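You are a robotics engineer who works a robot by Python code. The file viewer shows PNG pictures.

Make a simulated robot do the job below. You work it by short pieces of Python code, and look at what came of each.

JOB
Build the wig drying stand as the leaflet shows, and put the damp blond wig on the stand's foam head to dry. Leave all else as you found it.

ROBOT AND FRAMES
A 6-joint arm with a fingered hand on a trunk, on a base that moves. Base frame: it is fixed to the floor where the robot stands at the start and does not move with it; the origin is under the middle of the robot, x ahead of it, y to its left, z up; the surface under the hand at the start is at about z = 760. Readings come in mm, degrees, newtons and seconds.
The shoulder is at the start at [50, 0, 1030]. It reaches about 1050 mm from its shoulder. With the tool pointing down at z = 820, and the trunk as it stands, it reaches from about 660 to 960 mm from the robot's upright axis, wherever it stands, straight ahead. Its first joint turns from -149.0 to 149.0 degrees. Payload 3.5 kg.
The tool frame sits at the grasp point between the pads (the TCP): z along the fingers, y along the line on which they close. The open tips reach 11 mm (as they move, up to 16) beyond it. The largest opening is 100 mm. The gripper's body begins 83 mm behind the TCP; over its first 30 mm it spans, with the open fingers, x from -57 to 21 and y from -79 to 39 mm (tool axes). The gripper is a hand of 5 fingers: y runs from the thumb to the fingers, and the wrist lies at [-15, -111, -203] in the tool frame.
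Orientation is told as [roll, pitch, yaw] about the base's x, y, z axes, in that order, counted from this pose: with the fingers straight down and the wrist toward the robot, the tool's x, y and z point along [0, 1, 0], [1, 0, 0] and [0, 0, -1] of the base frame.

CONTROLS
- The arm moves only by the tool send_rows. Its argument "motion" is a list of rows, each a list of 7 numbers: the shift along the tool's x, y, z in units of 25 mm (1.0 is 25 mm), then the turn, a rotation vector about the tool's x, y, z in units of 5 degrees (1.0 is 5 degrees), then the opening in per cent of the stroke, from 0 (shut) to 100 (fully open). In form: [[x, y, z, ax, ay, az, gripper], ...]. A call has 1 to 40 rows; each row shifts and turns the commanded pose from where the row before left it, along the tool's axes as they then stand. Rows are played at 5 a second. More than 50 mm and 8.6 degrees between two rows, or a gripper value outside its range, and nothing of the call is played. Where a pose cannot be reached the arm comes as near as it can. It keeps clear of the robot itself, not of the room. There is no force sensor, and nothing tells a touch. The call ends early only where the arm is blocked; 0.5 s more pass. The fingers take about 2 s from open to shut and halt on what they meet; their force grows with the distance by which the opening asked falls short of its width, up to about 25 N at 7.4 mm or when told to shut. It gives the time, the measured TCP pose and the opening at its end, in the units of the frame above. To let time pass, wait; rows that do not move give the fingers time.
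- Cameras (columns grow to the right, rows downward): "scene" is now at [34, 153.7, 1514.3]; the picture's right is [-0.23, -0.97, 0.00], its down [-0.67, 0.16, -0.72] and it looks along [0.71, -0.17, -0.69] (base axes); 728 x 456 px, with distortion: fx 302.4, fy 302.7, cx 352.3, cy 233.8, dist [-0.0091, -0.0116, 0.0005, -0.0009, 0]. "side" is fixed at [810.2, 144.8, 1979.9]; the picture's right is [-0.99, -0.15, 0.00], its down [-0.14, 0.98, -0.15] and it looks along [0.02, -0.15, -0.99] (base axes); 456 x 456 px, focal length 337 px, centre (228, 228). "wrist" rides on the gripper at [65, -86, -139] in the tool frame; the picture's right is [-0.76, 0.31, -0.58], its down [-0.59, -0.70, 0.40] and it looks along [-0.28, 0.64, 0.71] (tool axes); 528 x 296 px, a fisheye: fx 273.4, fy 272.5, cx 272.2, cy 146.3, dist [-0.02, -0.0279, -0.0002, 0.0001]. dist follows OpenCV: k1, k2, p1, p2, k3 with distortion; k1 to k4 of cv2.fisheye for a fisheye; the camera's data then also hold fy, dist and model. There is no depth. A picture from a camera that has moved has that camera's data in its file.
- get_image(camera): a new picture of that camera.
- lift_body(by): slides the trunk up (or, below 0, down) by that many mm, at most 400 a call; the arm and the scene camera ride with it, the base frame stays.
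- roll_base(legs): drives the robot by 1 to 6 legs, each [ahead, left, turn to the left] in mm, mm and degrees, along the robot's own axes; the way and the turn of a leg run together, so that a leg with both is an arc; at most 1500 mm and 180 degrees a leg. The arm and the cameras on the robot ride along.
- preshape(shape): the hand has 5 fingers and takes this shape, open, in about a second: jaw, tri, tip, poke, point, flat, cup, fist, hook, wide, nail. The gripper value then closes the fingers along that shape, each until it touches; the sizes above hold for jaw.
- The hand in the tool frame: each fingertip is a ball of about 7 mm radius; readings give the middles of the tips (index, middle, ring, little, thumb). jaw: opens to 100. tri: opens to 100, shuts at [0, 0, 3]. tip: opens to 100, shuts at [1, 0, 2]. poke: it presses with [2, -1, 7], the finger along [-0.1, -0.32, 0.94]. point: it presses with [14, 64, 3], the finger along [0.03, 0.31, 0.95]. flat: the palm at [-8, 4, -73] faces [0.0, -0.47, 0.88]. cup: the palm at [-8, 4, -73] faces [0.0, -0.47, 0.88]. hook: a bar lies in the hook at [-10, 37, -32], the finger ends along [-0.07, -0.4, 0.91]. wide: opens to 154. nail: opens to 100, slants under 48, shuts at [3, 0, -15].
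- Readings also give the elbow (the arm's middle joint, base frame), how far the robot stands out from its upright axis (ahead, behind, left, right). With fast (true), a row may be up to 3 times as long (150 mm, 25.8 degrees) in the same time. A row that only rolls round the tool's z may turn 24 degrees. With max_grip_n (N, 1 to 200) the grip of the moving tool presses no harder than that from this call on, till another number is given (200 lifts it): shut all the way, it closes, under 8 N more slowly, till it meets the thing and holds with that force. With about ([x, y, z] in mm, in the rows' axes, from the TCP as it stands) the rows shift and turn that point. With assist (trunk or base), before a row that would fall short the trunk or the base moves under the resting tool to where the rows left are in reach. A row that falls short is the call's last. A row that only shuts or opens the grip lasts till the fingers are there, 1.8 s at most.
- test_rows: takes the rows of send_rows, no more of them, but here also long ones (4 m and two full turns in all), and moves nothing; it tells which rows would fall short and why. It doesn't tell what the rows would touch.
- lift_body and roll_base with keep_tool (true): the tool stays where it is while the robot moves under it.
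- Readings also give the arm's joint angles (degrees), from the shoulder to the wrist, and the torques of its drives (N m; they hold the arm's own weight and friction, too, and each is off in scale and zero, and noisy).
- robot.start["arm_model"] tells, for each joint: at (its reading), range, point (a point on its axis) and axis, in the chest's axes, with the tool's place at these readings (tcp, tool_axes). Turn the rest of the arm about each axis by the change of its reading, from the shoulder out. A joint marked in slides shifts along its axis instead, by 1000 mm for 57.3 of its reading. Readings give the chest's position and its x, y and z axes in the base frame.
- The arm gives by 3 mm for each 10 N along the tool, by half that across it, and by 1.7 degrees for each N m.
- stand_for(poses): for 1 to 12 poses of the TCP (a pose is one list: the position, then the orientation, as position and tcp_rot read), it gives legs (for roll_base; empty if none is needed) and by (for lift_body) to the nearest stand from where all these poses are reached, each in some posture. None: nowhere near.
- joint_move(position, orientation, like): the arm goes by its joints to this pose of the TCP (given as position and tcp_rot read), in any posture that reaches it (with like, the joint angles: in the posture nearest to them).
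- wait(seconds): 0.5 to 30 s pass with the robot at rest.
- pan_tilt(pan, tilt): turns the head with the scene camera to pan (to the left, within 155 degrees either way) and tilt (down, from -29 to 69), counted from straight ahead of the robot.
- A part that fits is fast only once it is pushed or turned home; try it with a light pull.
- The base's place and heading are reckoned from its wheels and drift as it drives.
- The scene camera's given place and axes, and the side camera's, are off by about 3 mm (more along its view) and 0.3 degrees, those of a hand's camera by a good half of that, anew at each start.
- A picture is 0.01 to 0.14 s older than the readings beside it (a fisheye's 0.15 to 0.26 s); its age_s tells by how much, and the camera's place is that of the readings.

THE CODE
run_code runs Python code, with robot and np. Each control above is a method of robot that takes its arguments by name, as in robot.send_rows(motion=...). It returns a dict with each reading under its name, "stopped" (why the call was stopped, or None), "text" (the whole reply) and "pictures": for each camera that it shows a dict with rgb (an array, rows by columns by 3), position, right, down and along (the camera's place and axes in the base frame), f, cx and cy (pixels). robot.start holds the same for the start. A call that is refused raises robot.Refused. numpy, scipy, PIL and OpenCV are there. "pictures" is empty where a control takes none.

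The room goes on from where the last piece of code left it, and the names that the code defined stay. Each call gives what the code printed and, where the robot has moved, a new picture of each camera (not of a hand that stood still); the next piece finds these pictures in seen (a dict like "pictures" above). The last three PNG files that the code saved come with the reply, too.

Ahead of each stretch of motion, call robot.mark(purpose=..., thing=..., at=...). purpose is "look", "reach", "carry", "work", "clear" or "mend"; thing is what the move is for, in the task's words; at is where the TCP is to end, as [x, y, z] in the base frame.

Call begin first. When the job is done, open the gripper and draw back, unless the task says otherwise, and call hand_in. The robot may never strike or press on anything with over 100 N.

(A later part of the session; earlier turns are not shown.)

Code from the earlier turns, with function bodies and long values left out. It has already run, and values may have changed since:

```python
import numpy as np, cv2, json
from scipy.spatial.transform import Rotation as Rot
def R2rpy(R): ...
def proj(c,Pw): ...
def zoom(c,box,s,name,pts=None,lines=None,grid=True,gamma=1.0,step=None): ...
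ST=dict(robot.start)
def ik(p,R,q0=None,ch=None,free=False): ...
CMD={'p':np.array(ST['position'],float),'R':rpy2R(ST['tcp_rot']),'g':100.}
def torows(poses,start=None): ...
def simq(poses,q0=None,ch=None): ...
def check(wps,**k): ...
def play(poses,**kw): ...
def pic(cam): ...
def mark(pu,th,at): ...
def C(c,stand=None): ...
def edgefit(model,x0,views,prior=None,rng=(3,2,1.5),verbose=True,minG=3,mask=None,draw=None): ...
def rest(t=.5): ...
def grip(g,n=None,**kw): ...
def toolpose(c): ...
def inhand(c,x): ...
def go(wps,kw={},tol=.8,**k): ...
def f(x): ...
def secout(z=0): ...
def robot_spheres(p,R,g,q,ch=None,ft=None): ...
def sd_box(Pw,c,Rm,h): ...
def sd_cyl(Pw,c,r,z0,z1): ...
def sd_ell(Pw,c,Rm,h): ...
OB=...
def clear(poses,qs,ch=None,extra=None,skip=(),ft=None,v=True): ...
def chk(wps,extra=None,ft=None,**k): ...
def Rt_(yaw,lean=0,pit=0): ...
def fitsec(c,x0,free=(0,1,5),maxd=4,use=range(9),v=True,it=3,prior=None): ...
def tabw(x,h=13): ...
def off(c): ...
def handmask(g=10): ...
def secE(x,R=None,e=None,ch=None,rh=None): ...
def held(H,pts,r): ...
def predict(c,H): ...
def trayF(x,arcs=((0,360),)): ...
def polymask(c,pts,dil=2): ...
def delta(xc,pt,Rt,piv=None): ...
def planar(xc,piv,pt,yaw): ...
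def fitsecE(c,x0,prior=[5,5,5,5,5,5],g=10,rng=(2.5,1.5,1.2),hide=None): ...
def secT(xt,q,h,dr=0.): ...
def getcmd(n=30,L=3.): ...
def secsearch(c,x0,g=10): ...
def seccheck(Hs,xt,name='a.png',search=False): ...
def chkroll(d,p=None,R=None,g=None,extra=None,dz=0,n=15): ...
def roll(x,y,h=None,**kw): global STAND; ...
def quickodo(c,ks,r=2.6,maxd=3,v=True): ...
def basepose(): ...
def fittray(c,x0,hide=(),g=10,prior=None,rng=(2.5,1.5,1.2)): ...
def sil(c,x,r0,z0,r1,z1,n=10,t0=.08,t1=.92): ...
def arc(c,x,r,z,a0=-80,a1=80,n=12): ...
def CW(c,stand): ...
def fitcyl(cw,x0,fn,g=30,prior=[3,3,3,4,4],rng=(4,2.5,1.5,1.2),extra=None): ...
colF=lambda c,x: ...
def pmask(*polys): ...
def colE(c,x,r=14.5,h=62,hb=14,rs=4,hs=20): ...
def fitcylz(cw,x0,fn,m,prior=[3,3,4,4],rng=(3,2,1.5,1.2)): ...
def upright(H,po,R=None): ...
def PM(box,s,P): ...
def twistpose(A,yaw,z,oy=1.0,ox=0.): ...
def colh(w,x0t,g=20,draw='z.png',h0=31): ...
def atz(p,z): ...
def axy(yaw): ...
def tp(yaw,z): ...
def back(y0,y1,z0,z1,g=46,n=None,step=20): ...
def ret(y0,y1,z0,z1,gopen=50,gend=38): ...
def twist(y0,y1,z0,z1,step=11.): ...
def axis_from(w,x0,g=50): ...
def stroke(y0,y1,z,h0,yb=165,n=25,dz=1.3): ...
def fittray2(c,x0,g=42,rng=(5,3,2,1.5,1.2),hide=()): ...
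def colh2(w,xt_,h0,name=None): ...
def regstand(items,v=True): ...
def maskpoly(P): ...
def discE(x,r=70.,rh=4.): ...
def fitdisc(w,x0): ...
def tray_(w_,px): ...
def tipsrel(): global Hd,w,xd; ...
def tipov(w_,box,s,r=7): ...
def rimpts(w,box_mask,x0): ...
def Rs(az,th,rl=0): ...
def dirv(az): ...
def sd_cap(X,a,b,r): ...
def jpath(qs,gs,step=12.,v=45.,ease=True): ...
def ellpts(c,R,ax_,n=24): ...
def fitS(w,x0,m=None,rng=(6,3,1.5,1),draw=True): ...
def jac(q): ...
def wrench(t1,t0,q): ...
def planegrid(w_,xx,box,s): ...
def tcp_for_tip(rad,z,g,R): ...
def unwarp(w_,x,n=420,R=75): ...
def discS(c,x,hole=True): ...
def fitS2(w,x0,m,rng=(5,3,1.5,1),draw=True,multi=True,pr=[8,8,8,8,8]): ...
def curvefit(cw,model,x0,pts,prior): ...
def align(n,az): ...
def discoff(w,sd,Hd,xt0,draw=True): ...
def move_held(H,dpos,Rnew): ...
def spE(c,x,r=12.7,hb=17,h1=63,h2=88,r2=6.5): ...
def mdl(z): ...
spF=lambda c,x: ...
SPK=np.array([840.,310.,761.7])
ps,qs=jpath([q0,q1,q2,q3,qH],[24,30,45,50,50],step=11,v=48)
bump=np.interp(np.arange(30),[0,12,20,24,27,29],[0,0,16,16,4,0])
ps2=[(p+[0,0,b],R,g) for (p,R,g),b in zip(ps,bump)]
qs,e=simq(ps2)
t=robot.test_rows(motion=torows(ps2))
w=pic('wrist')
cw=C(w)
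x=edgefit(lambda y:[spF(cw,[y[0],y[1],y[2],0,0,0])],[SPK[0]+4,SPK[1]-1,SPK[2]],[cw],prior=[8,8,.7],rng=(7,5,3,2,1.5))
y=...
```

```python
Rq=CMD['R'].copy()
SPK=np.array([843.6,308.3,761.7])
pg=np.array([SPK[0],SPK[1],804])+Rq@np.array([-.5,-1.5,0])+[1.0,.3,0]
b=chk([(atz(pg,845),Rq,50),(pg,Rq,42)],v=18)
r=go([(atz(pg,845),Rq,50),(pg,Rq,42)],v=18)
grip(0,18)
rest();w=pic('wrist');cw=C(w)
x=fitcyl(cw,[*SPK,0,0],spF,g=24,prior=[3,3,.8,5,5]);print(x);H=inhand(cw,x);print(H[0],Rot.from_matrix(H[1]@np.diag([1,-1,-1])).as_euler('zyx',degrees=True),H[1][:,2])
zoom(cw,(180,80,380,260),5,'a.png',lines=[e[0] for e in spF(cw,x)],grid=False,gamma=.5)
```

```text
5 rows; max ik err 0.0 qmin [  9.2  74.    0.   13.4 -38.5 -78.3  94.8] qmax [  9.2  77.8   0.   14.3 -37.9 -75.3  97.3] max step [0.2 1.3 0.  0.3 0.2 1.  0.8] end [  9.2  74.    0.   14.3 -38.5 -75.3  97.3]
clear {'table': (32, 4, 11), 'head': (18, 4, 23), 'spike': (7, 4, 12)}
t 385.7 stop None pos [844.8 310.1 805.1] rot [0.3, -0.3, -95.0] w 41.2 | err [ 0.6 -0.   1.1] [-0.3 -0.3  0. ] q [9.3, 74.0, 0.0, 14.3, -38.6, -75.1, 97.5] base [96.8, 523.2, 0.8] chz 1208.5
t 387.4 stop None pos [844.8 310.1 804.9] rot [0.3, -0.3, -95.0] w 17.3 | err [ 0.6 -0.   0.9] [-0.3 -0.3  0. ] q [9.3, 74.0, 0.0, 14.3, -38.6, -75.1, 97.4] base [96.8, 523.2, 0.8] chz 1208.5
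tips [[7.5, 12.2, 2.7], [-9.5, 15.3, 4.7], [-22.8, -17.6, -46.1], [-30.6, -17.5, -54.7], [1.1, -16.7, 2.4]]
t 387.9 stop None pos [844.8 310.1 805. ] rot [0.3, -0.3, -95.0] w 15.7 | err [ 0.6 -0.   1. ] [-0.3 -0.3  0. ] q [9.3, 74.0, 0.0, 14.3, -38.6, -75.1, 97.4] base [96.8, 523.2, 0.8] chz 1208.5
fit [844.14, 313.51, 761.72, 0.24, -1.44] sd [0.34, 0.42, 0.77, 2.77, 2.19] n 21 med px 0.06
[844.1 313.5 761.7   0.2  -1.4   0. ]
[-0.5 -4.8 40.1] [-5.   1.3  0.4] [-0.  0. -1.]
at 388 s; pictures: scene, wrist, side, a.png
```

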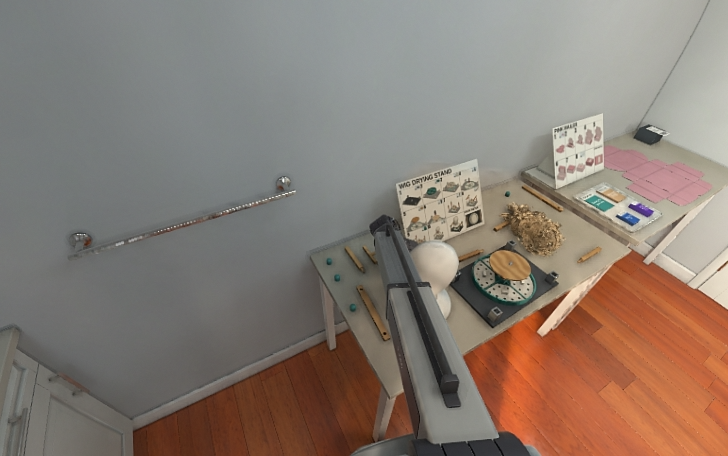

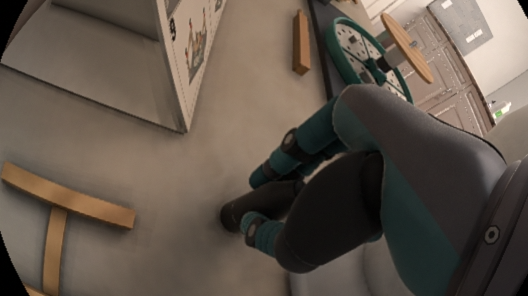

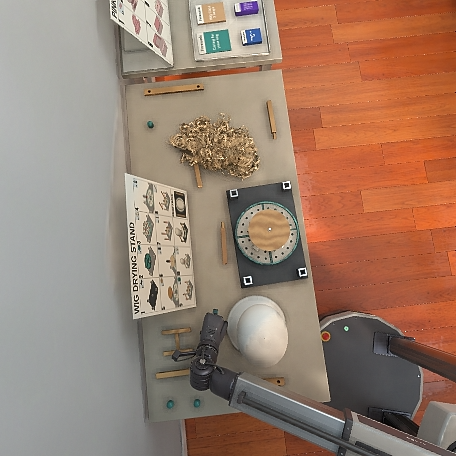

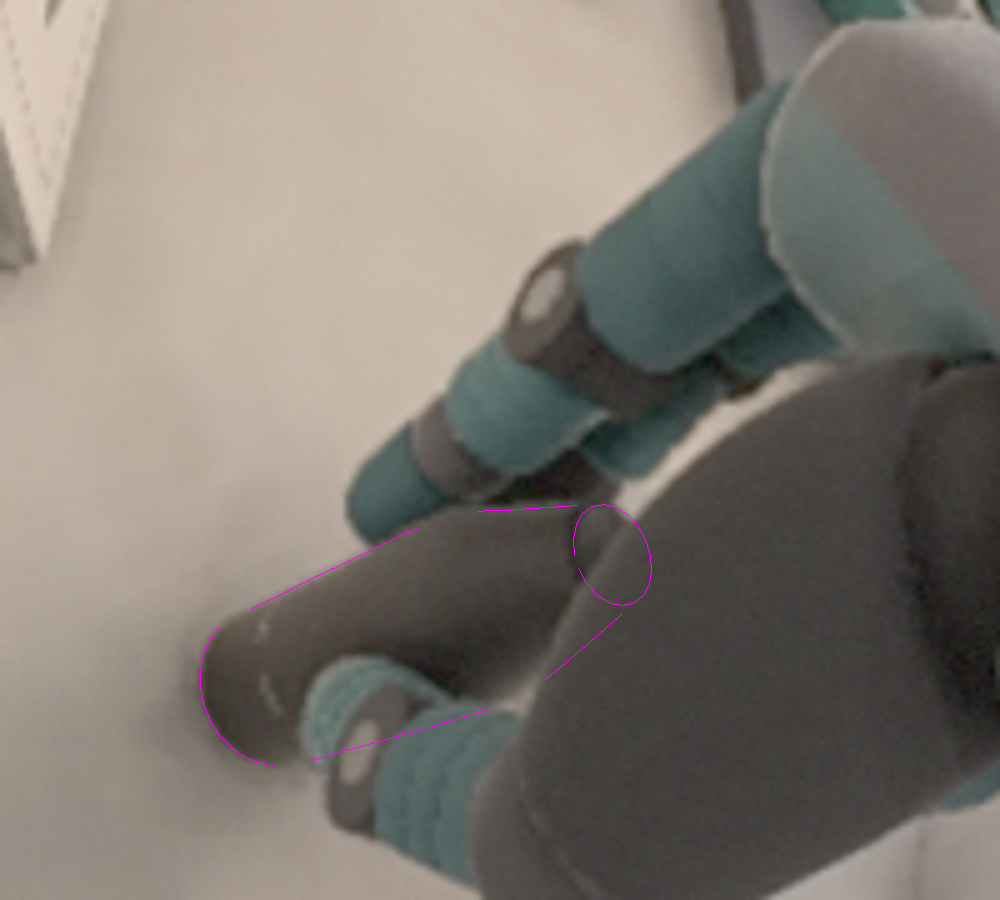

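```python
OB.pop('spike',None)
H=(np.array([-1.5,-3.3,43.]),np.diag([1.,-1,-1]))
ex=held(H,[[0,0,10],[0,0,30],[0,0,50]],12.5)
AX=np.array([697.5,-21.6,0])
for yaw in (30,40,50,55,60,-140,-145,-150,-155):
    R=Rt_(yaw);p=atz(AX,866+43+10)-R@np.array([H[0][0],H[0][1],0])
    q,e=ik(p,R,[40,80,0,10,-20,-60,-yaw*.9-20]);print(yaw,q.round(0),round(e,1))
Y0=50
Rp=Rt_(Y0);pp=atz(AX,866+13+43+14)-Rp@np.array([H[0][0],H[0][1],0])
W=[(atz(CMD['p'],950),Rq,0),([825,190,985],Rt_(-62),0),([760,50,985],Rt_(0),0),(atz(pp,965),Rp,0),(pp,Rp,0)]
ps,qs=check(W,v=35,w=8,blend=50);b=clear(ps,qs,extra=ex)
print(robot.test_rows(motion=torows(ps))['text'][:100])
```

```text
30 [ 54.  84.   0.  17.  37. -80. -88.] 0.0
40 [ 53.  84.   0.  18.  37. -87. -96.] 0.0
50 [  53.   84.    0.   19.   36.  -92. -103.] 0.0
55 [  53.   84.    0.   19.   35.  -95. -107.] 5.0
60 [  53.   84.    0.   19.   34.  -97. -111.] 11.7
-140 [ 37.  84.   0.  17. -36. -93. 105.] 0.0
-145 [ 38.  84.   0.  18. -35. -96. 108.] 0.0
-150 [ 38.  84.   0.  19. -34. -99. 112.] 0.0
-155 [  38.   84.    0.   19.  -33. -101.  116.] 0.2
25 rows; max ik err 0.0 qmin [   9.2   75.1    0.     9.6  -38.3  -94.2 -102.8] qmax [ 53.1  88.3   0.   18.8  37.  -51.2  96.5] max step [ 3.3  2.7  0.   1.   8.4  5.7 14. ] end [  53.1   85.1    0.    18.8   36.1  -93.3 -102.8]
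clear {'table': (13, 0, 38), 'head': (26, 0, 23), 'stud': (10, 24, 40), 'disc': (24, 24, 40)}
every row is in reach
fingertips at the last pose, as now bent (base frame): [[699.0, -3.0, 934.0],
at 388 s; pictures: scene, wrist, side
```

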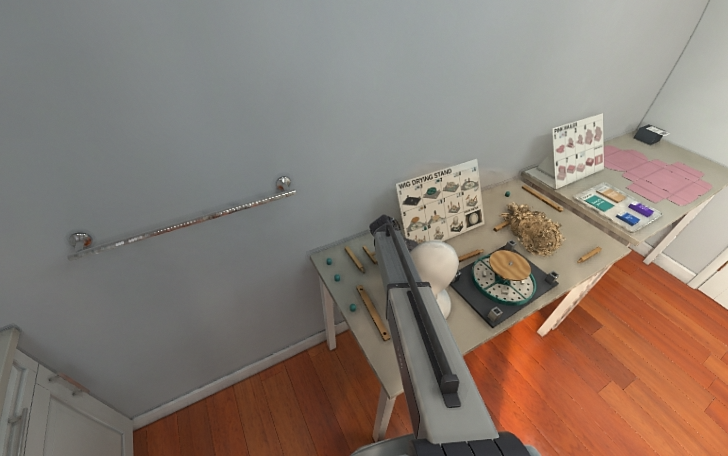

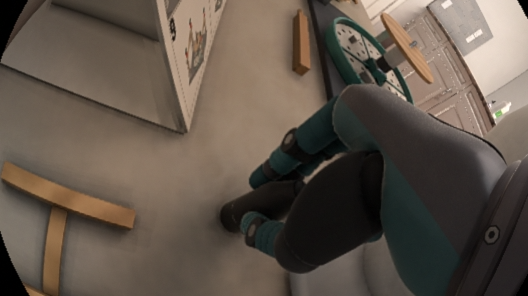

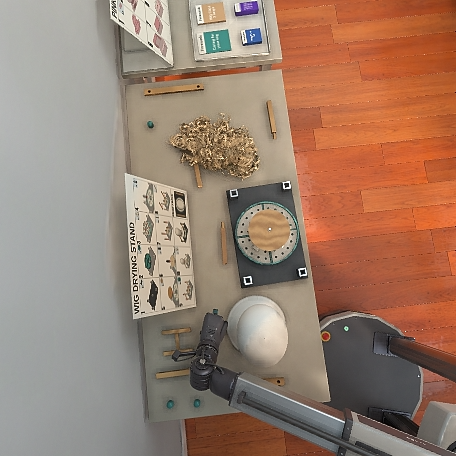

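```python
Y0=42
Rp=Rt_(Y0);pp=atz(AX,866+13+43+30)-Rp@np.array([H[0][0],H[0][1],0])
W=[(atz(CMD['p'],950),Rq,0),([825,190,985],Rt_(-62),0),([760,50,985],Rt_(-2),0),(atz(pp,972),Rp,0),(pp,Rp,0)]
ps,qs=check(W,v=35,w=8,blend=50);b=clear(ps,qs,extra=ex)
mark('carry','black spike',atz(pp,915))
r=play(ps)
rest();w=pic('wrist');cw=C(w);d=pic('side')
xs=predict(w,H);print(xs)
zoom(cw,(150,120,330,296),5,'a.png',lines=[e[0] for e in spF(cw,[*xs[:3],0,0,0])],grid=False,gamma=.6)
```

```text
24 rows; max ik err 0.0 qmin [  9.2  75.1   0.    9.6 -38.3 -90.4 -95.9] qmax [ 53.4  88.3   0.   17.9  37.  -51.2  96.5] max step [ 3.3  2.7  0.   1.   8.3  5.7 13.8] end [ 53.4  86.2   0.   17.9  36.8 -89.6 -95.9]
clear {'table': (13, 0, 38), 'head': (26, 0, 23), 'stud': (26, 23, 40), 'disc': (40, 23, 40)}
t 394.0 stop None pos [699.4 -18.  953.2] rot [0.1, 0.2, 42.0] w 10.9 | err [0.5 0.3 1.2] [-0.1  0.2 -0. ] q [53.3, 86.2, 0.0, 17.9, 36.6, -89.6, -95.8] base [96.8, 523.2, 0.8] chz 1208.3
t 394.5 stop None pos [699.3 -18.  953.3] rot [0.1, 0.2, 42.0] w 10.9 | err [0.4 0.3 1.3] [-0.1  0.2 -0. ] q [53.3, 86.2, 0.0, 17.9, 36.6, -89.6, -95.8] base [96.8, 523.2, 0.8] chz 1208.3
[697.5 -20.4 910.3   0.2  -0.  132. ]
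at 395 s; pictures: scene, wrist, side, a.png
```

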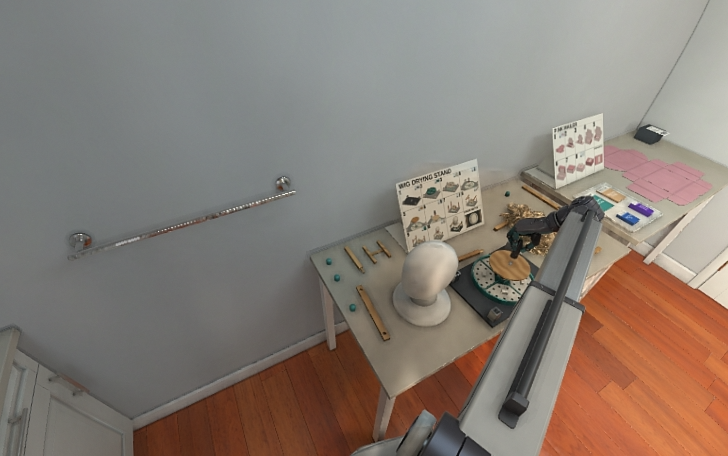

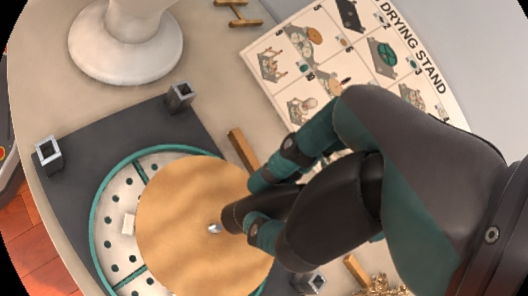

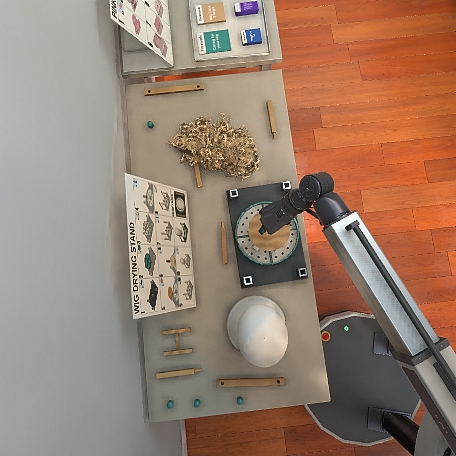

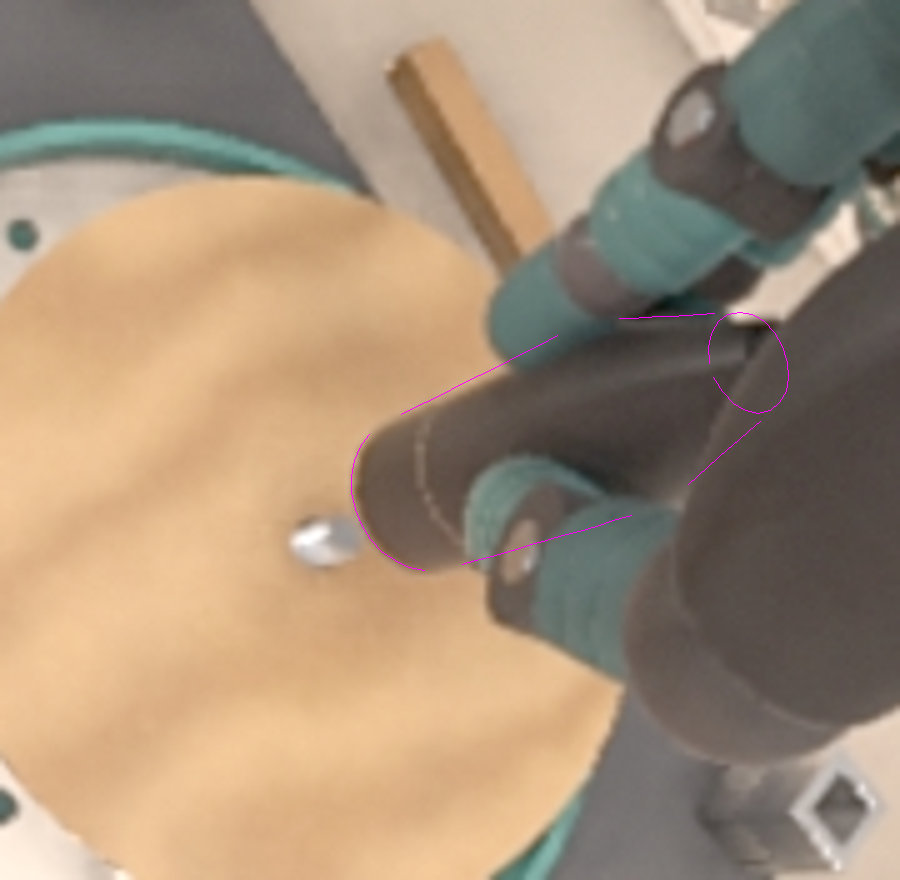

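```python
print(ST['fingertips'])
s=pic('scene');cs=C(s)
zoom(cw,(195,150,315,260),9,'a.png',grid=True,gamma=.5)
zoom(cs,(485,220,545,285),15,'b.png',grid=True,gamma=.6)
```

```text
[[8.7, 7.7, 1.4], [-5.7, 16.0, 4.3], [-22.7, -19.6, -54.7], [-32.2, -17.3, -61.8], [0.7, -15.5, 1.9]]
at 395 s; pictures: a.png, b.png
```

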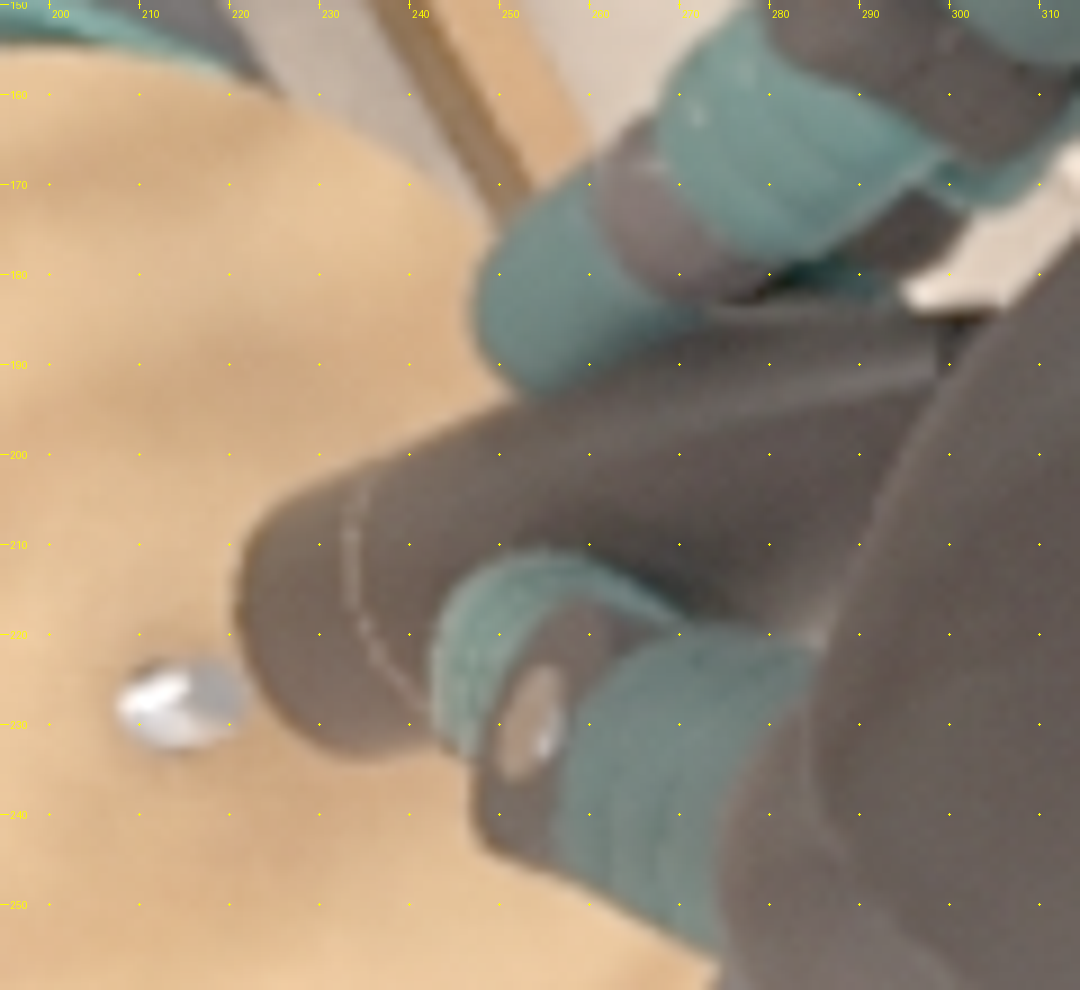

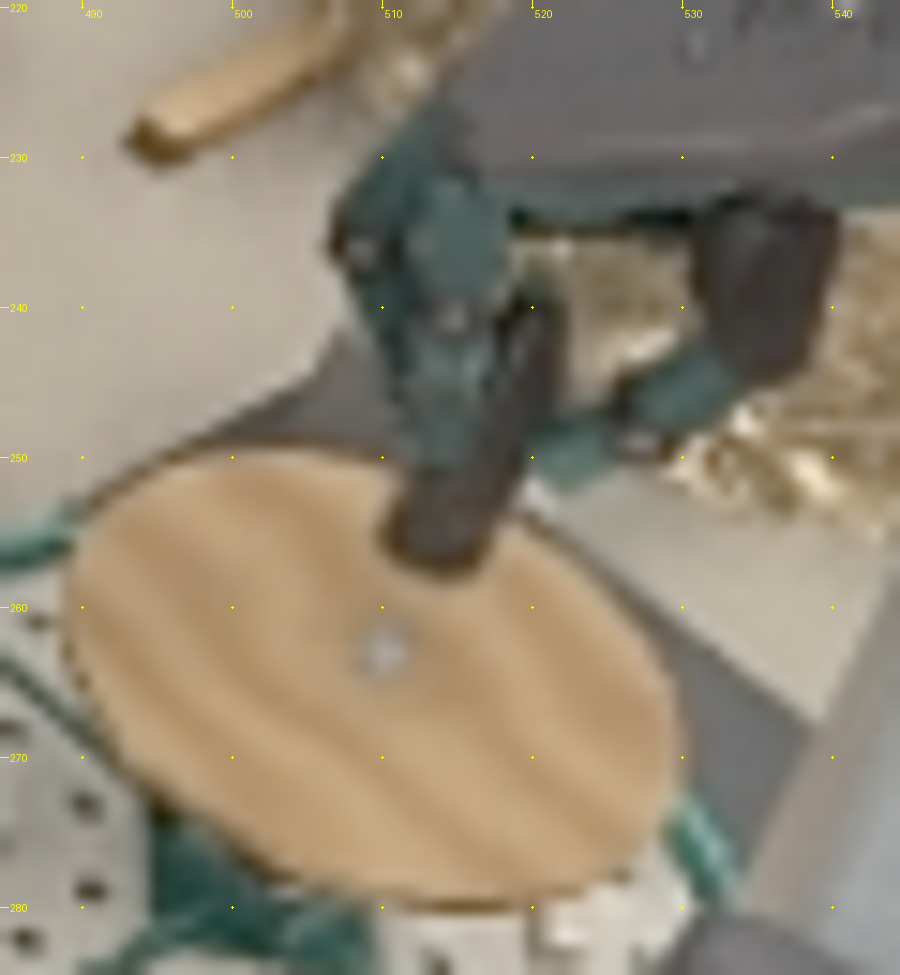

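```python
SPP=(12.06,17,51.6,76.1,5.55)
m=maskpoly([(246,150),(330,100),(400,296),(285,296),(270,256),(240,236),(218,222),(220,205),(246,190)])
xd=edgefit(lambda y:[discS(cw,[*y,0],hole=False)],[697.5,-21.5,866,0,0],[cw],prior=[5,5,5,.5,.5],rng=(4,2.5,1.5),mask=[m])
xd=np.r_[xd,0]
def studE(c,x,h=13,r=3.6): return [(s,0) for s in sil(c,x,r,0,r,h,5,.2,.8)]+[(arc(c,x,r,.3,-70,70,8),0),(arc(c,x,r,h,110,250,8),0)]
xst=edgefit(lambda y:[studE(cw,[y[0],y[1],xd[2],0,0,0],y[2],y[3])],[xd[0],xd[1],13,3.7],[cw],prior=[2,2,3,1],rng=(2,1.5,1))
# scene: register by disc
def shiftcam(c,dx,dy):
    d=dict(c);d['position']=c['position']+np.array(c['right'])*dx+np.array(c['down'])*dy;return d
ms=np.zeros(cs['rgb'].shape[:2],bool);ms[225:260,508:523]=True
xd2=edgefit(lambda y:[discS(cs,np.r_[xd[:3]+np.array(cs['right'])*y[0]+np.array(cs['down'])*y[1],0,0,0],hole=False)[:2]],[0,0],[cs],prior=[8,8],rng=(2,1.5,1),mask=[ms])
cs2=shiftcam(cs,-xd2[0],-xd2[1])
def spM(c,x):
    r,hb,h1,h2,r2=SPP
    return [(s,0) for s in sil(c,x,r,1,r,h1,16)]+[(s,0) for s in sil(c,x,r,h1,r2,h2,10,.1,.9)]+[(arc(c,x,r,.3,-85,85,20),0)]
mw=np.ones((296,528),bool);mw&=~maskpoly([(215,200),(249,190),(249,200),(240,212),(240,240),(224,236),(223,222),(215,220)]);mw&=~maskpoly([(295,180),(304,180),(304,188),(295,188)])
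ms=np.ones(cs['rgb'].shape[:2],bool);ms[252:260,507:521]=False;ms[239:247,520:525]=False
x0=np.r_[xs[:3],0,0]
xsp=edgefit(lambda y:[spM(cw,[*y,0]),spM(cs2,[*y,0])],x0,[cw,cs2],prior=[3,3,3,5,5],rng=(3,2,1.5,1),mask=[mw,ms])
xsp=np.r_[xsp,0];H=inhand(cw,xsp) ;Hn=inhand(w,xsp);print(H[0],H[1][:,2],Hn[0],Hn[1][:,2])
zoom(cw,(195,150,315,260),9,'a.png',grid=False,gamma=.5,lines=[e[0] for e in spM(cw,xsp)]+[e[0] for e in studE(cw,[*xst[:2],xd[2],0,0,0],*xst[2:])]+[arc(cw,xsp,12.06,17,-80,80),arc(cw,xsp,5.55,76.1,-180,180,30)])
zoom(cs2,(485,220,545,285),15,'b.png',grid=False,gamma=.6,lines=[e[0] for e in spM(cs2,xsp)]+[e[0] for e in discS(cs2,xd,False)])
```

```text
fit [697.0, -22.04, 869.29, -0.08, -0.67] sd [0.09, 0.13, 0.38, 0.27, 0.56] n 87 med px 0.31
fit [697.75, -22.94, 11.45, 3.72] sd [0.29, 0.11, 0.82, 0.12] n 20 med px 0.21
fit [-0.76, -0.51] sd [0.23, 0.22] n 90 med px 0.22
fit [697.07, -20.71, 910.5, 1.42, 5.11] sd [0.26, 0.07, 0.39, 0.21, 0.78] n 72 med px 0.12
[-1.6 -5.1 41.5] [-0.1  0.  -1. ] [-1.5 -3.8 42.8] [-0.1  0.  -1. ]
at 395 s; pictures: a.png, b.png
```

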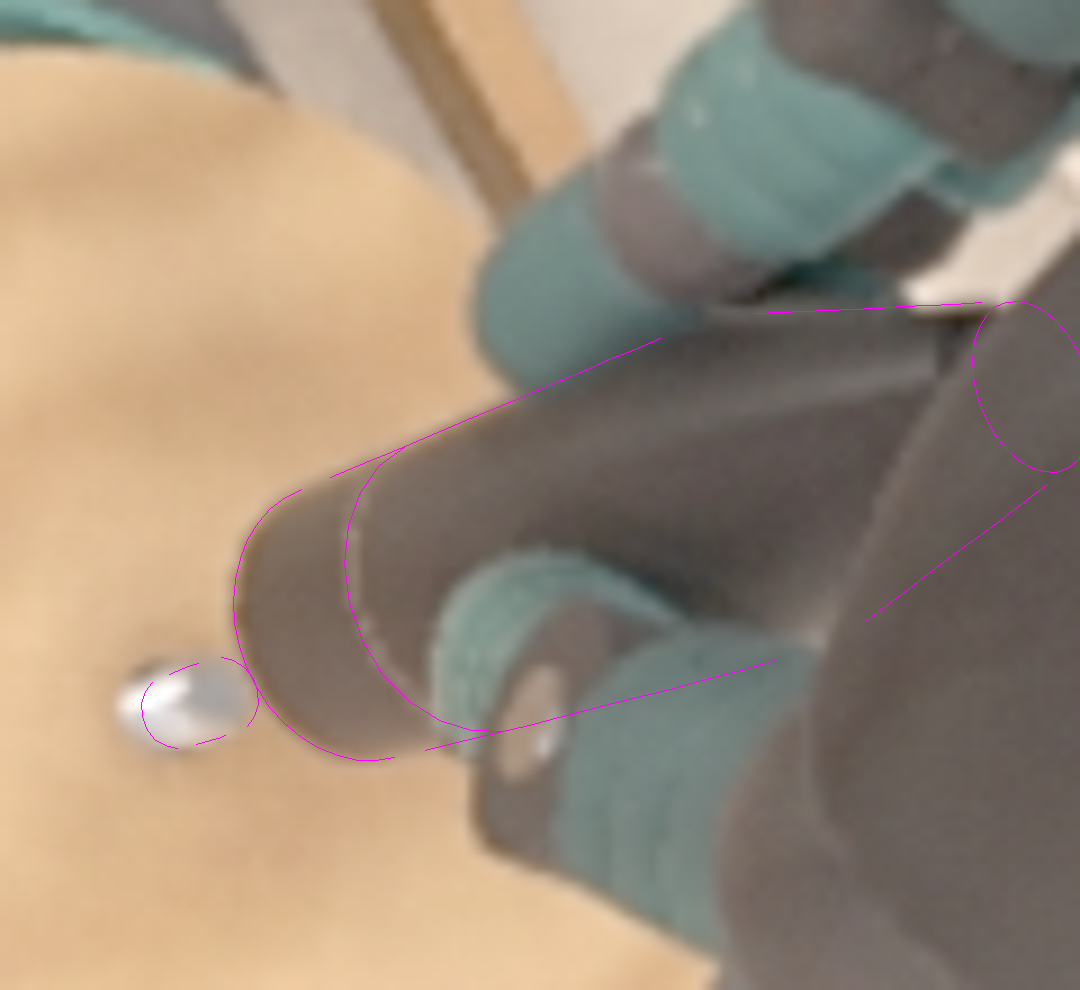

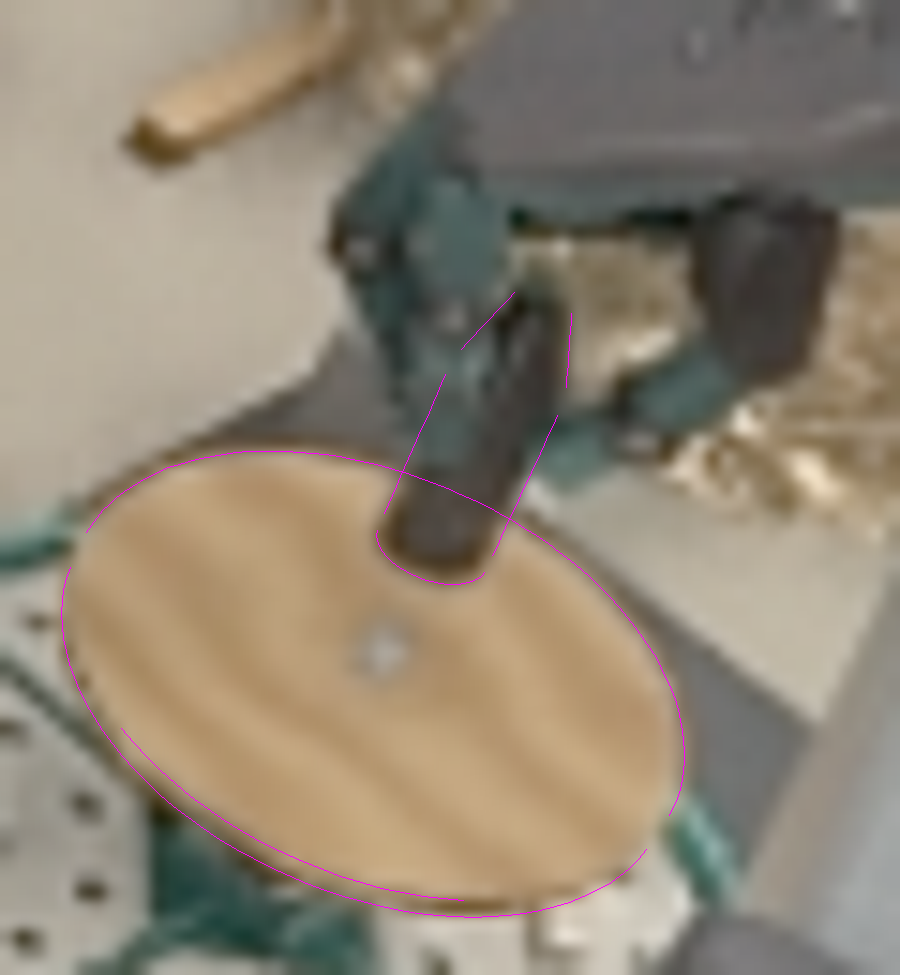

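```python
def spM(c,x):
    r,hb,h1,h2,r2=SPP
    return [(s,0) for s in sil(c,x,r,1,r,h1,16)]+[(s,0) for s in sil(c,x,r,h1,r2,h2,10,.1,.9)]+[(arc(c,x,r,.3,-85,85,20),0),(arc(c,x,r2,h2,-90,90,30),0),(arc(c,x,r,hb,-80,80,20),0)]
def spC(c,x):
    r,hb,h1,h2,r2=SPP
    return sil(c,x,r,0,r,h1,16,0,1)+sil(c,x,r,h1,r2,h2,10,0,1)+[arc(c,x,r,.3,-95,95,30),arc(c,x,r2,h2,-100,100,30),arc(c,x,r,hb,-80,80,20)]
E=spC(cw,xsp);print([proj(cw,e[[0,-1]]).round(0).tolist() for e in E[:4]])
k=0 if proj(cw,E[0])[0,1]<proj(cw,E[1])[0,1] else 1
y=curvefit(cw,lambda y:spC(cw,[*y,0]),xsp[:5],[(k,[(232,202),(240,198.3),(248,194.8)]),(1-k,[(241,232.6)]),(2+k,[(297,184.2),(276,183.8)]),(4,[(220.6,216),(222.3,209),(222.4,224),(227,231),(234,234)]),(5,[(298.6,186),(298.7,190)]),(6,[(233.6,209),(233.7,216),(236.5,222.5),(241,227.5)])],[.8,.8,1.2,5,5])
xsp2=np.r_[y,0];H2=inhand(cw,xsp2);print(H2[0].round(2),H2[1][:,2].round(3))
def stC(c,x,h,r): return sil(c,x,r,0,r,h,5,0,1)+[arc(c,x,r,0,-100,100,20),arc(c,x,r,h,0,360,30)]
for zz in (867,869):
    ys=curvefit(cw,lambda y:stC(cw,[y[0],y[1],zz,0,0,0],y[2],y[3]),[697,-22,13,3.7],[(2,[(207.4,228),(209,231),(209,225),(213,232.7)]),(3,[(222,226.5),(219,222.7),(220,230),(214.8,226)])],[3,3,3,1])
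```

```text
[[[228.0, 204.0], [272.0, 185.0]], [[238.0, 234.0], [285.0, 222.0]], [[276.0, 184.0], [307.0, 183.0]], [[288.0, 220.0], [314.0, 201.0]]]
curvefit [697.9 -20.6 910.2   0.8   2.7] [0.  0.1 0.  0.1 1.4 0.1 0.2 0.2 0.1 0.8 0.6 0.6 0.  1.2 1.  0.9 0.5]
[-2.1 -4.4 41.9] [-0.  0. -1.]
curvefit [696.5 -22.2  14.7   3.6] [0.3 0.3 0.4 0.4 0.  0.3 0.1 0.4]
curvefit [695.5 -22.2  14.6   3.5] [0.3 0.2 0.4 0.4 0.  0.3 0.1 0.4]
at 395 s; pictures: none, as the robot has not moved
```

```python
H=(np.array([-1.9,-4.6,41.8]),H2[1])
Rn=Rot.from_euler('xy',[-1.0,-3.2],degrees=True).as_matrix()@CMD['R']
pn=move_held(H,[-1.0,-1.5,-24.5],Rn)
r=go([(pn,Rn,0)],v=9)
rest();w=pic('wrist');cw=C(w);s=pic('scene');cs=C(s);print(ST['fingertips'])
def fitboth(w,s,H,draw=True,z0=867.5):
    cw=C(w);cs=C(s);xs=predict(cw,H)
    m=maskpoly([(246,100),(330,100),(400,296),(285,296),(270,256),(240,236),(218,222),(220,205),(246,190)])|handmask(20)
    xd=np.r_[edgefit(lambda y:[discS(cw,[*y,0],hole=False)],[697.,-22,z0,0,0],[cw],prior=[5,5,5,.3,.3],rng=(4,2.5,1.5),mask=[m]),0]
    return cw,cs,xs,xd
cw,cs,xs,xd=fitboth(w,s,H);print(xs)
zoom(cw,(120,110,330,296),5,'a.png',grid=False,gamma=.5,lines=list(spC(cw,xs))+[e[0] for e in discS(cw,xd,False)])
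zoom(cs,(485,225,545,290),15,'b.png',grid=True,gamma=.6)
```

```text
t 396.0 stop None pos [695.4 -19.  928.8] rot [-2.8, -1.8, 41.9] w 12.1 | err [-0.2  0.   1.3] [ 0.1 -0.  -0.1] q [54.2, 84.1, 0.0, 17.4, 38.9, -86.5, -99.5] base [96.8, 523.2, 0.8] chz 1208.3
t 396.5 stop None pos [695.6 -18.9 928.7] rot [-2.8, -1.8, 41.9] w 12.3 | err [-0.   0.1  1.2] [ 0.1 -0.  -0.1] q [54.2, 84.1, 0.0, 17.4, 38.9, -86.5, -99.5] base [96.8, 523.2, 0.8] chz 1208.3
[[7.8, 9.0, 3.5], [-7.7, 17.0, 4.0], [-22.7, -19.6, -54.7], [-32.2, -17.3, -61.8], [-1.9, -15.3, 2.5]]
fit [696.89, -23.02, 869.14, 0.01, -0.23] sd [0.1, 0.1, 0.25, 0.18, 0.31] n 72 med px 0.17
[695.7 -22.6 885.7   0.2  -0.6  -0.1]
at 397 s; pictures: scene, wrist, side, a.png, b.png
```

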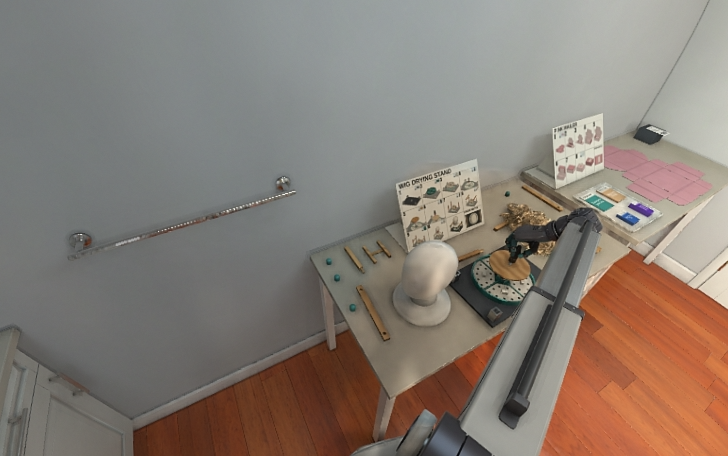

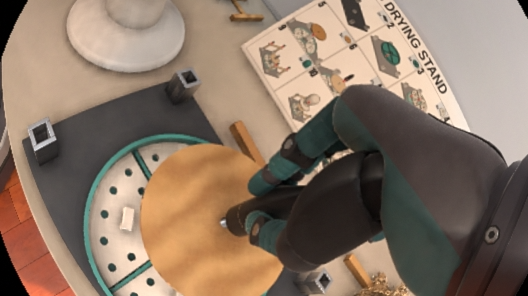

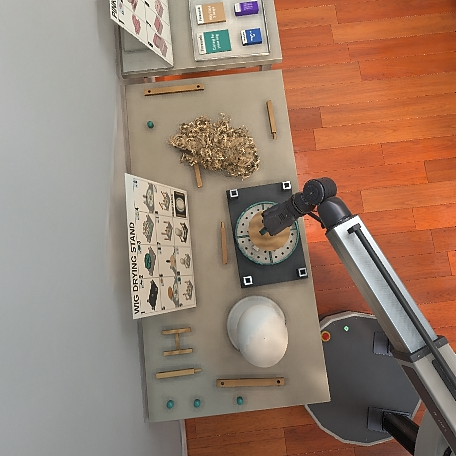

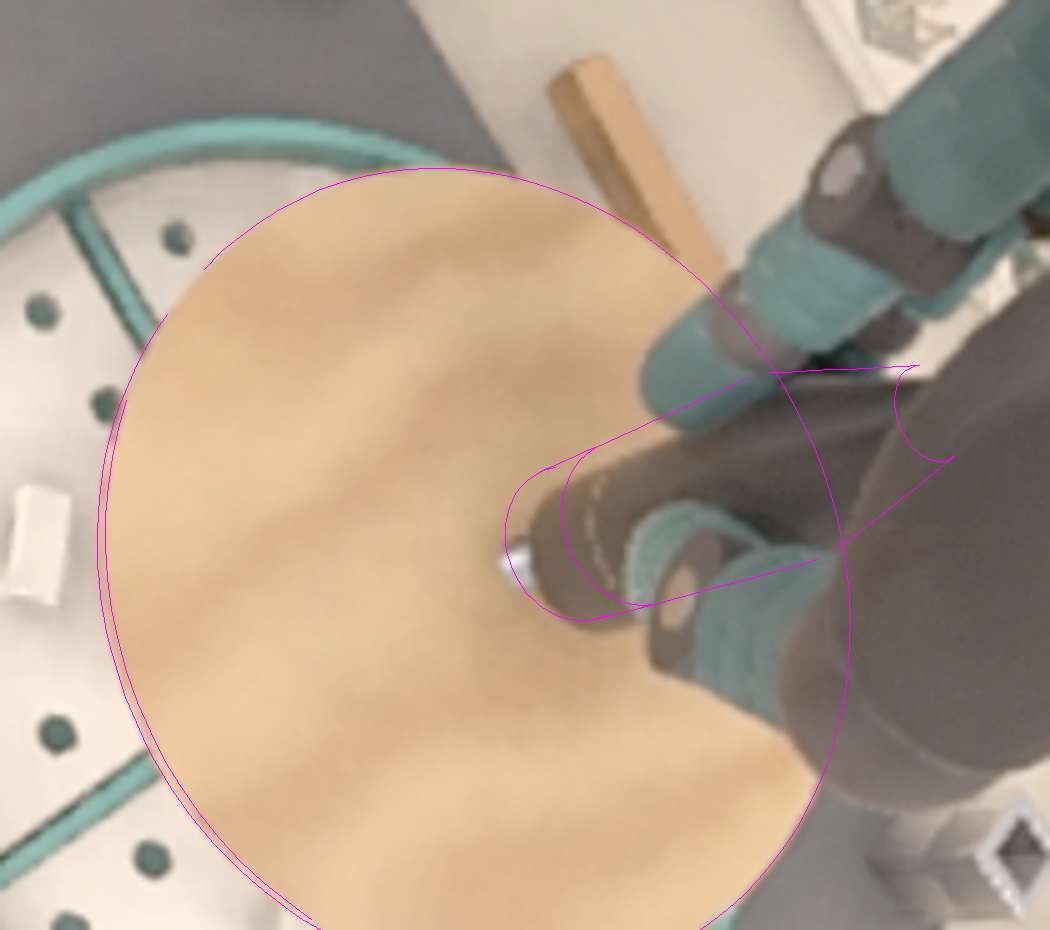

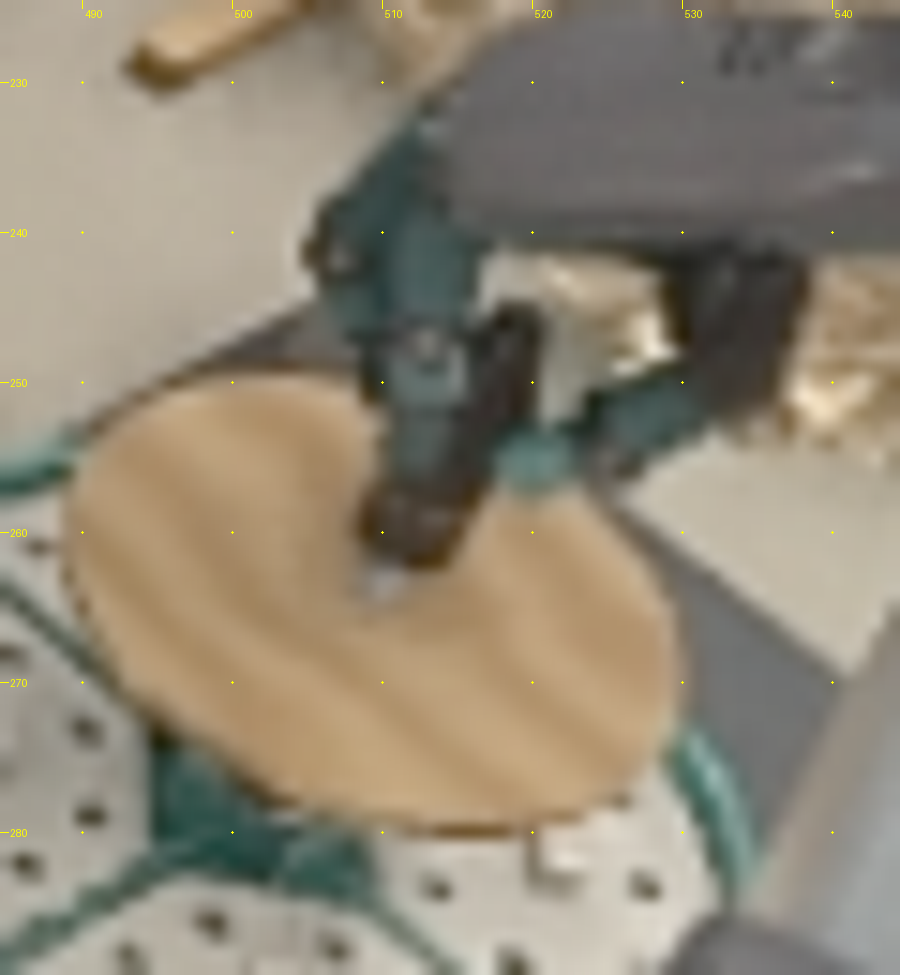

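```python
SPP=(12.06,18,51.6,76.1,5.55)
def fitspike(cw,cs,xs,xd,pr=[4,4,.8,4,4],draw=True):
    ms=np.zeros(cs['rgb'].shape[:2],bool);ms[225:262,507:526]=True
    o=edgefit(lambda y:[discS(cs,np.r_[xd[:3]+np.array(cs['right'])*y[0]+np.array(cs['down'])*y[1],0,0,0],hole=False)[:2]],[0,0],[cs],prior=[8,8],rng=(2,1.5,1),mask=[ms])
    cs2=shiftcam(cs,-o[0],-o[1])
    mw=~(maskpoly([(215,200),(251,190),(251,204),(241,214),(241,242),(224,240),(228,229),(224,216),(215,214)])|maskpoly([(296,181),(303,181),(303,189),(296,189)]))
    ms=np.ones(cs['rgb'].shape[:2],bool);ms[257:265,506:519]=False;ms[245:253,519:524]=False
    y=edgefit(lambda y:[spM(cw,[*y,0])[:5],spM(cs2,[*y,0])[:5]],xs[:5],[cw,cs2],prior=pr,rng=(6,4,3,2,1.5,1),mask=[mw,ms]);y=np.r_[y,0]
    if draw:
        zoom(cw,(195,150,315,260),9,'a.png',grid=True,gamma=.5,lines=list(spC(cw,y))+list(stC(cw,[*xd[:3],0,0,0],13,3.6)))
        zoom(cs2,(495,235,530,275),22,'b.png',grid=False,gamma=.6,lines=list(spC(cs2,y))+list(stC(cs2,[*xd[:3],0,0,0],13,3.6)))
    return y
y=fitspike(cw,cs,xs+[2.5,-2.5,0,0,0,0],xd);H3=inhand(cw,y);print(H3[0].round(2),H3[1][:,2].round(3))
```

```text
fit [-1.68, -0.72] sd [0.24, 0.24] n 84 med px 0.21
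fit [698.35, -25.5, 885.69, -0.38, 1.04] sd [0.27, 0.07, 0.35, 0.2, 0.71] n 66 med px 0.08
[-5.8 -4.6 42. ] [-0.1  0.  -1. ]
at 397 s; pictures: a.png, b.png
```

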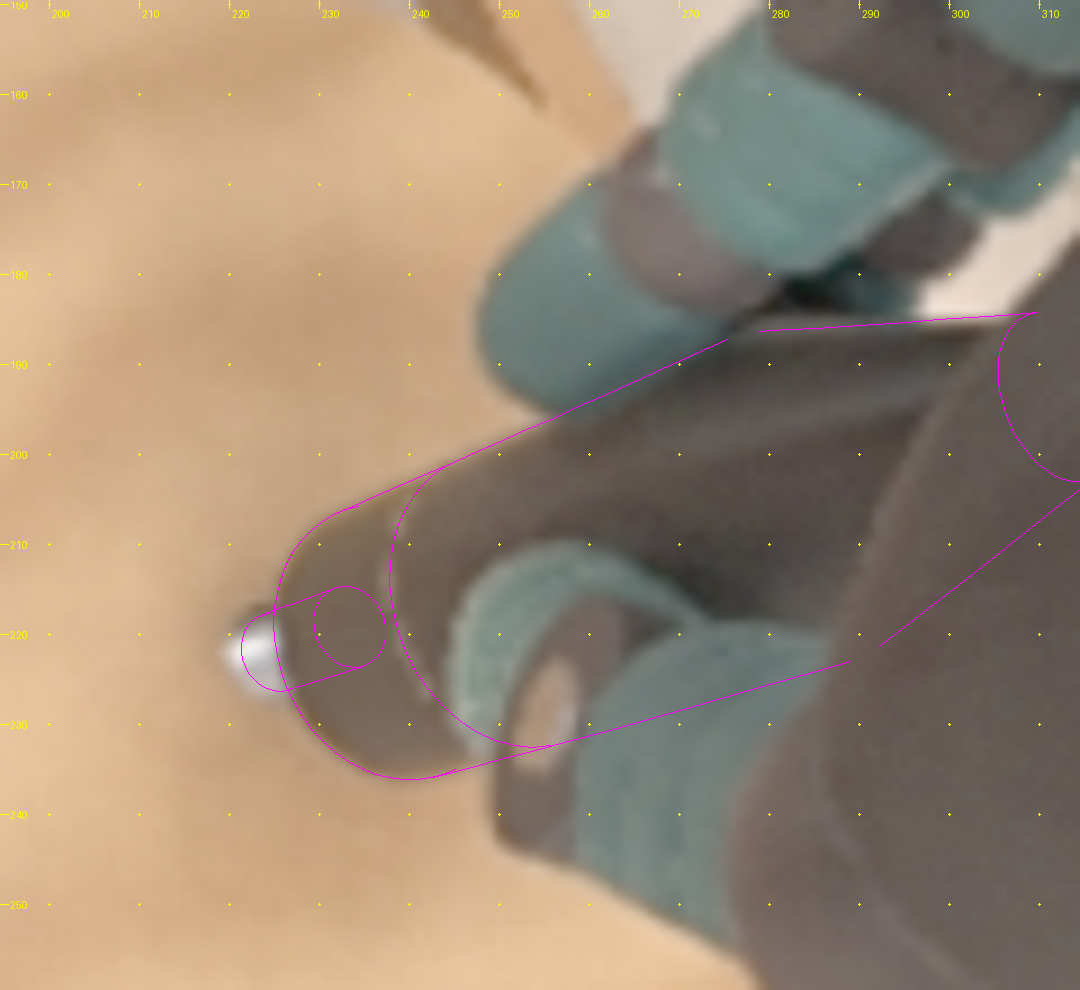

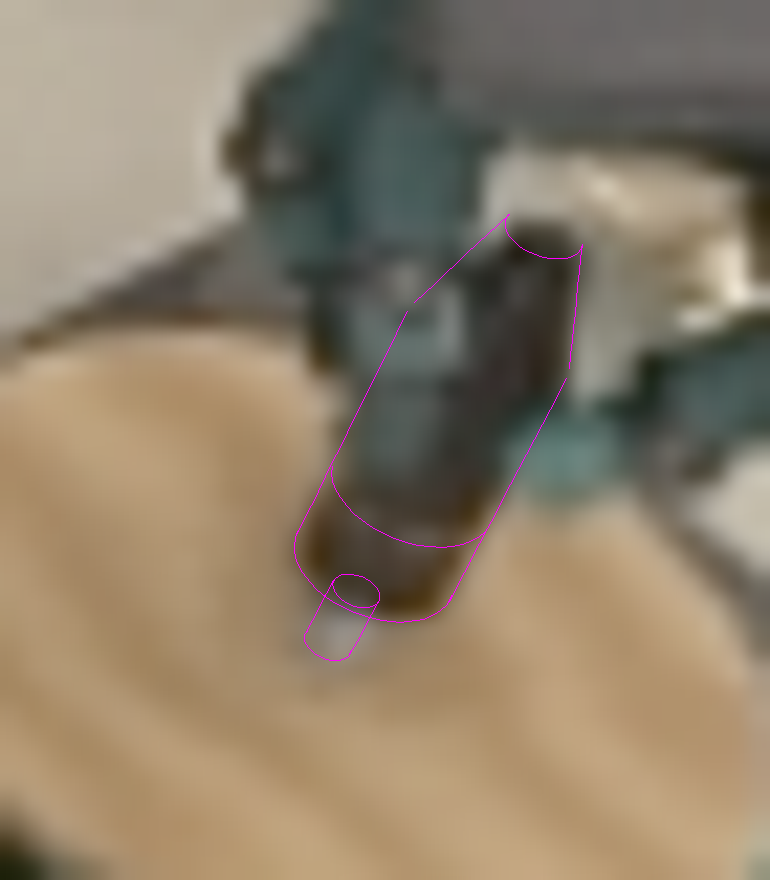

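```python
H=(H3[0],H3[1]);t0=ST['joint torques']
p1=CMD['p']+[-2.2,2.5,0]
r=play([(p1+[0,0,-.3],CMD['R'],0),(p1+[0,0,-1.5],CMD['R'],0),(p1+[0,0,-4],CMD['R'],0),(p1+[0,0,-7],CMD['R'],0),(p1+[0,0,-10],CMD['R'],0),(p1+[0,0,-12],CMD['R'],0)])
rest();w=pic('wrist');s=pic('scene');print(ST['fingertips'],wrench(ST['joint torques'],t0,ST['joint angles']))
cw,cs,xs,xd=fitboth(w,s,H);print(xs)
y=fitspike(cw,cs,xs,xd,pr=[4,4,3,4,4]);H3=inhand(cw,y);print(H3[0].round(2),H3[1][:,2].round(3))
```

```text
t 398.0 stop None pos [693.1 -17.8 917.8] rot [-2.8, -1.8, 41.9] w 12.0 | err [-0.3 -1.3  2.3] [ 0.1 -0.  -0.1] q [54.2, 83.2, 0.0, 17.3, 39.0, -85.8, -100.1] base [96.8, 523.2, 0.8] chz 1208.3
t 398.5 stop None pos [693.  -17.8 917.8] rot [-2.8, -1.8, 41.9] w 12.0 | err [-0.4 -1.3  2.3] [ 0.1 -0.  -0.1] q [54.2, 83.2, 0.0, 17.3, 38.9, -85.8, -100.1] base [96.8, 523.2, 0.8] chz 1208.3
[[7.9, 5.5, 2.0], [-8.3, 15.3, 3.7], [-22.7, -19.6, -54.7], [-32.2, -17.3, -61.8], [0.3, -15.7, 2.7]] [ 0.4 -0.5  0.4  0.   0.1  0.1]
fit [696.81, -22.9, 868.13, 0.04, -0.05] sd [0.11, 0.09, 0.3, 0.19, 0.24] n 62 med px 0.10
[696.  -22.5 872.2  -0.5   1.1   0.1]
fit [-1.24, -1.25] sd [0.24, 0.24] n 82 med px 0.19
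fit [696.13, -22.82, 872.26, 0.77, 0.04] sd [0.3, 0.08, 0.42, 0.3, 0.83] n 62 med px 0.12
[-6.1 -4.7 42. ] [-0.1  0.  -1. ]
at 399 s; pictures: scene, wrist, side, a.png, b.png
```

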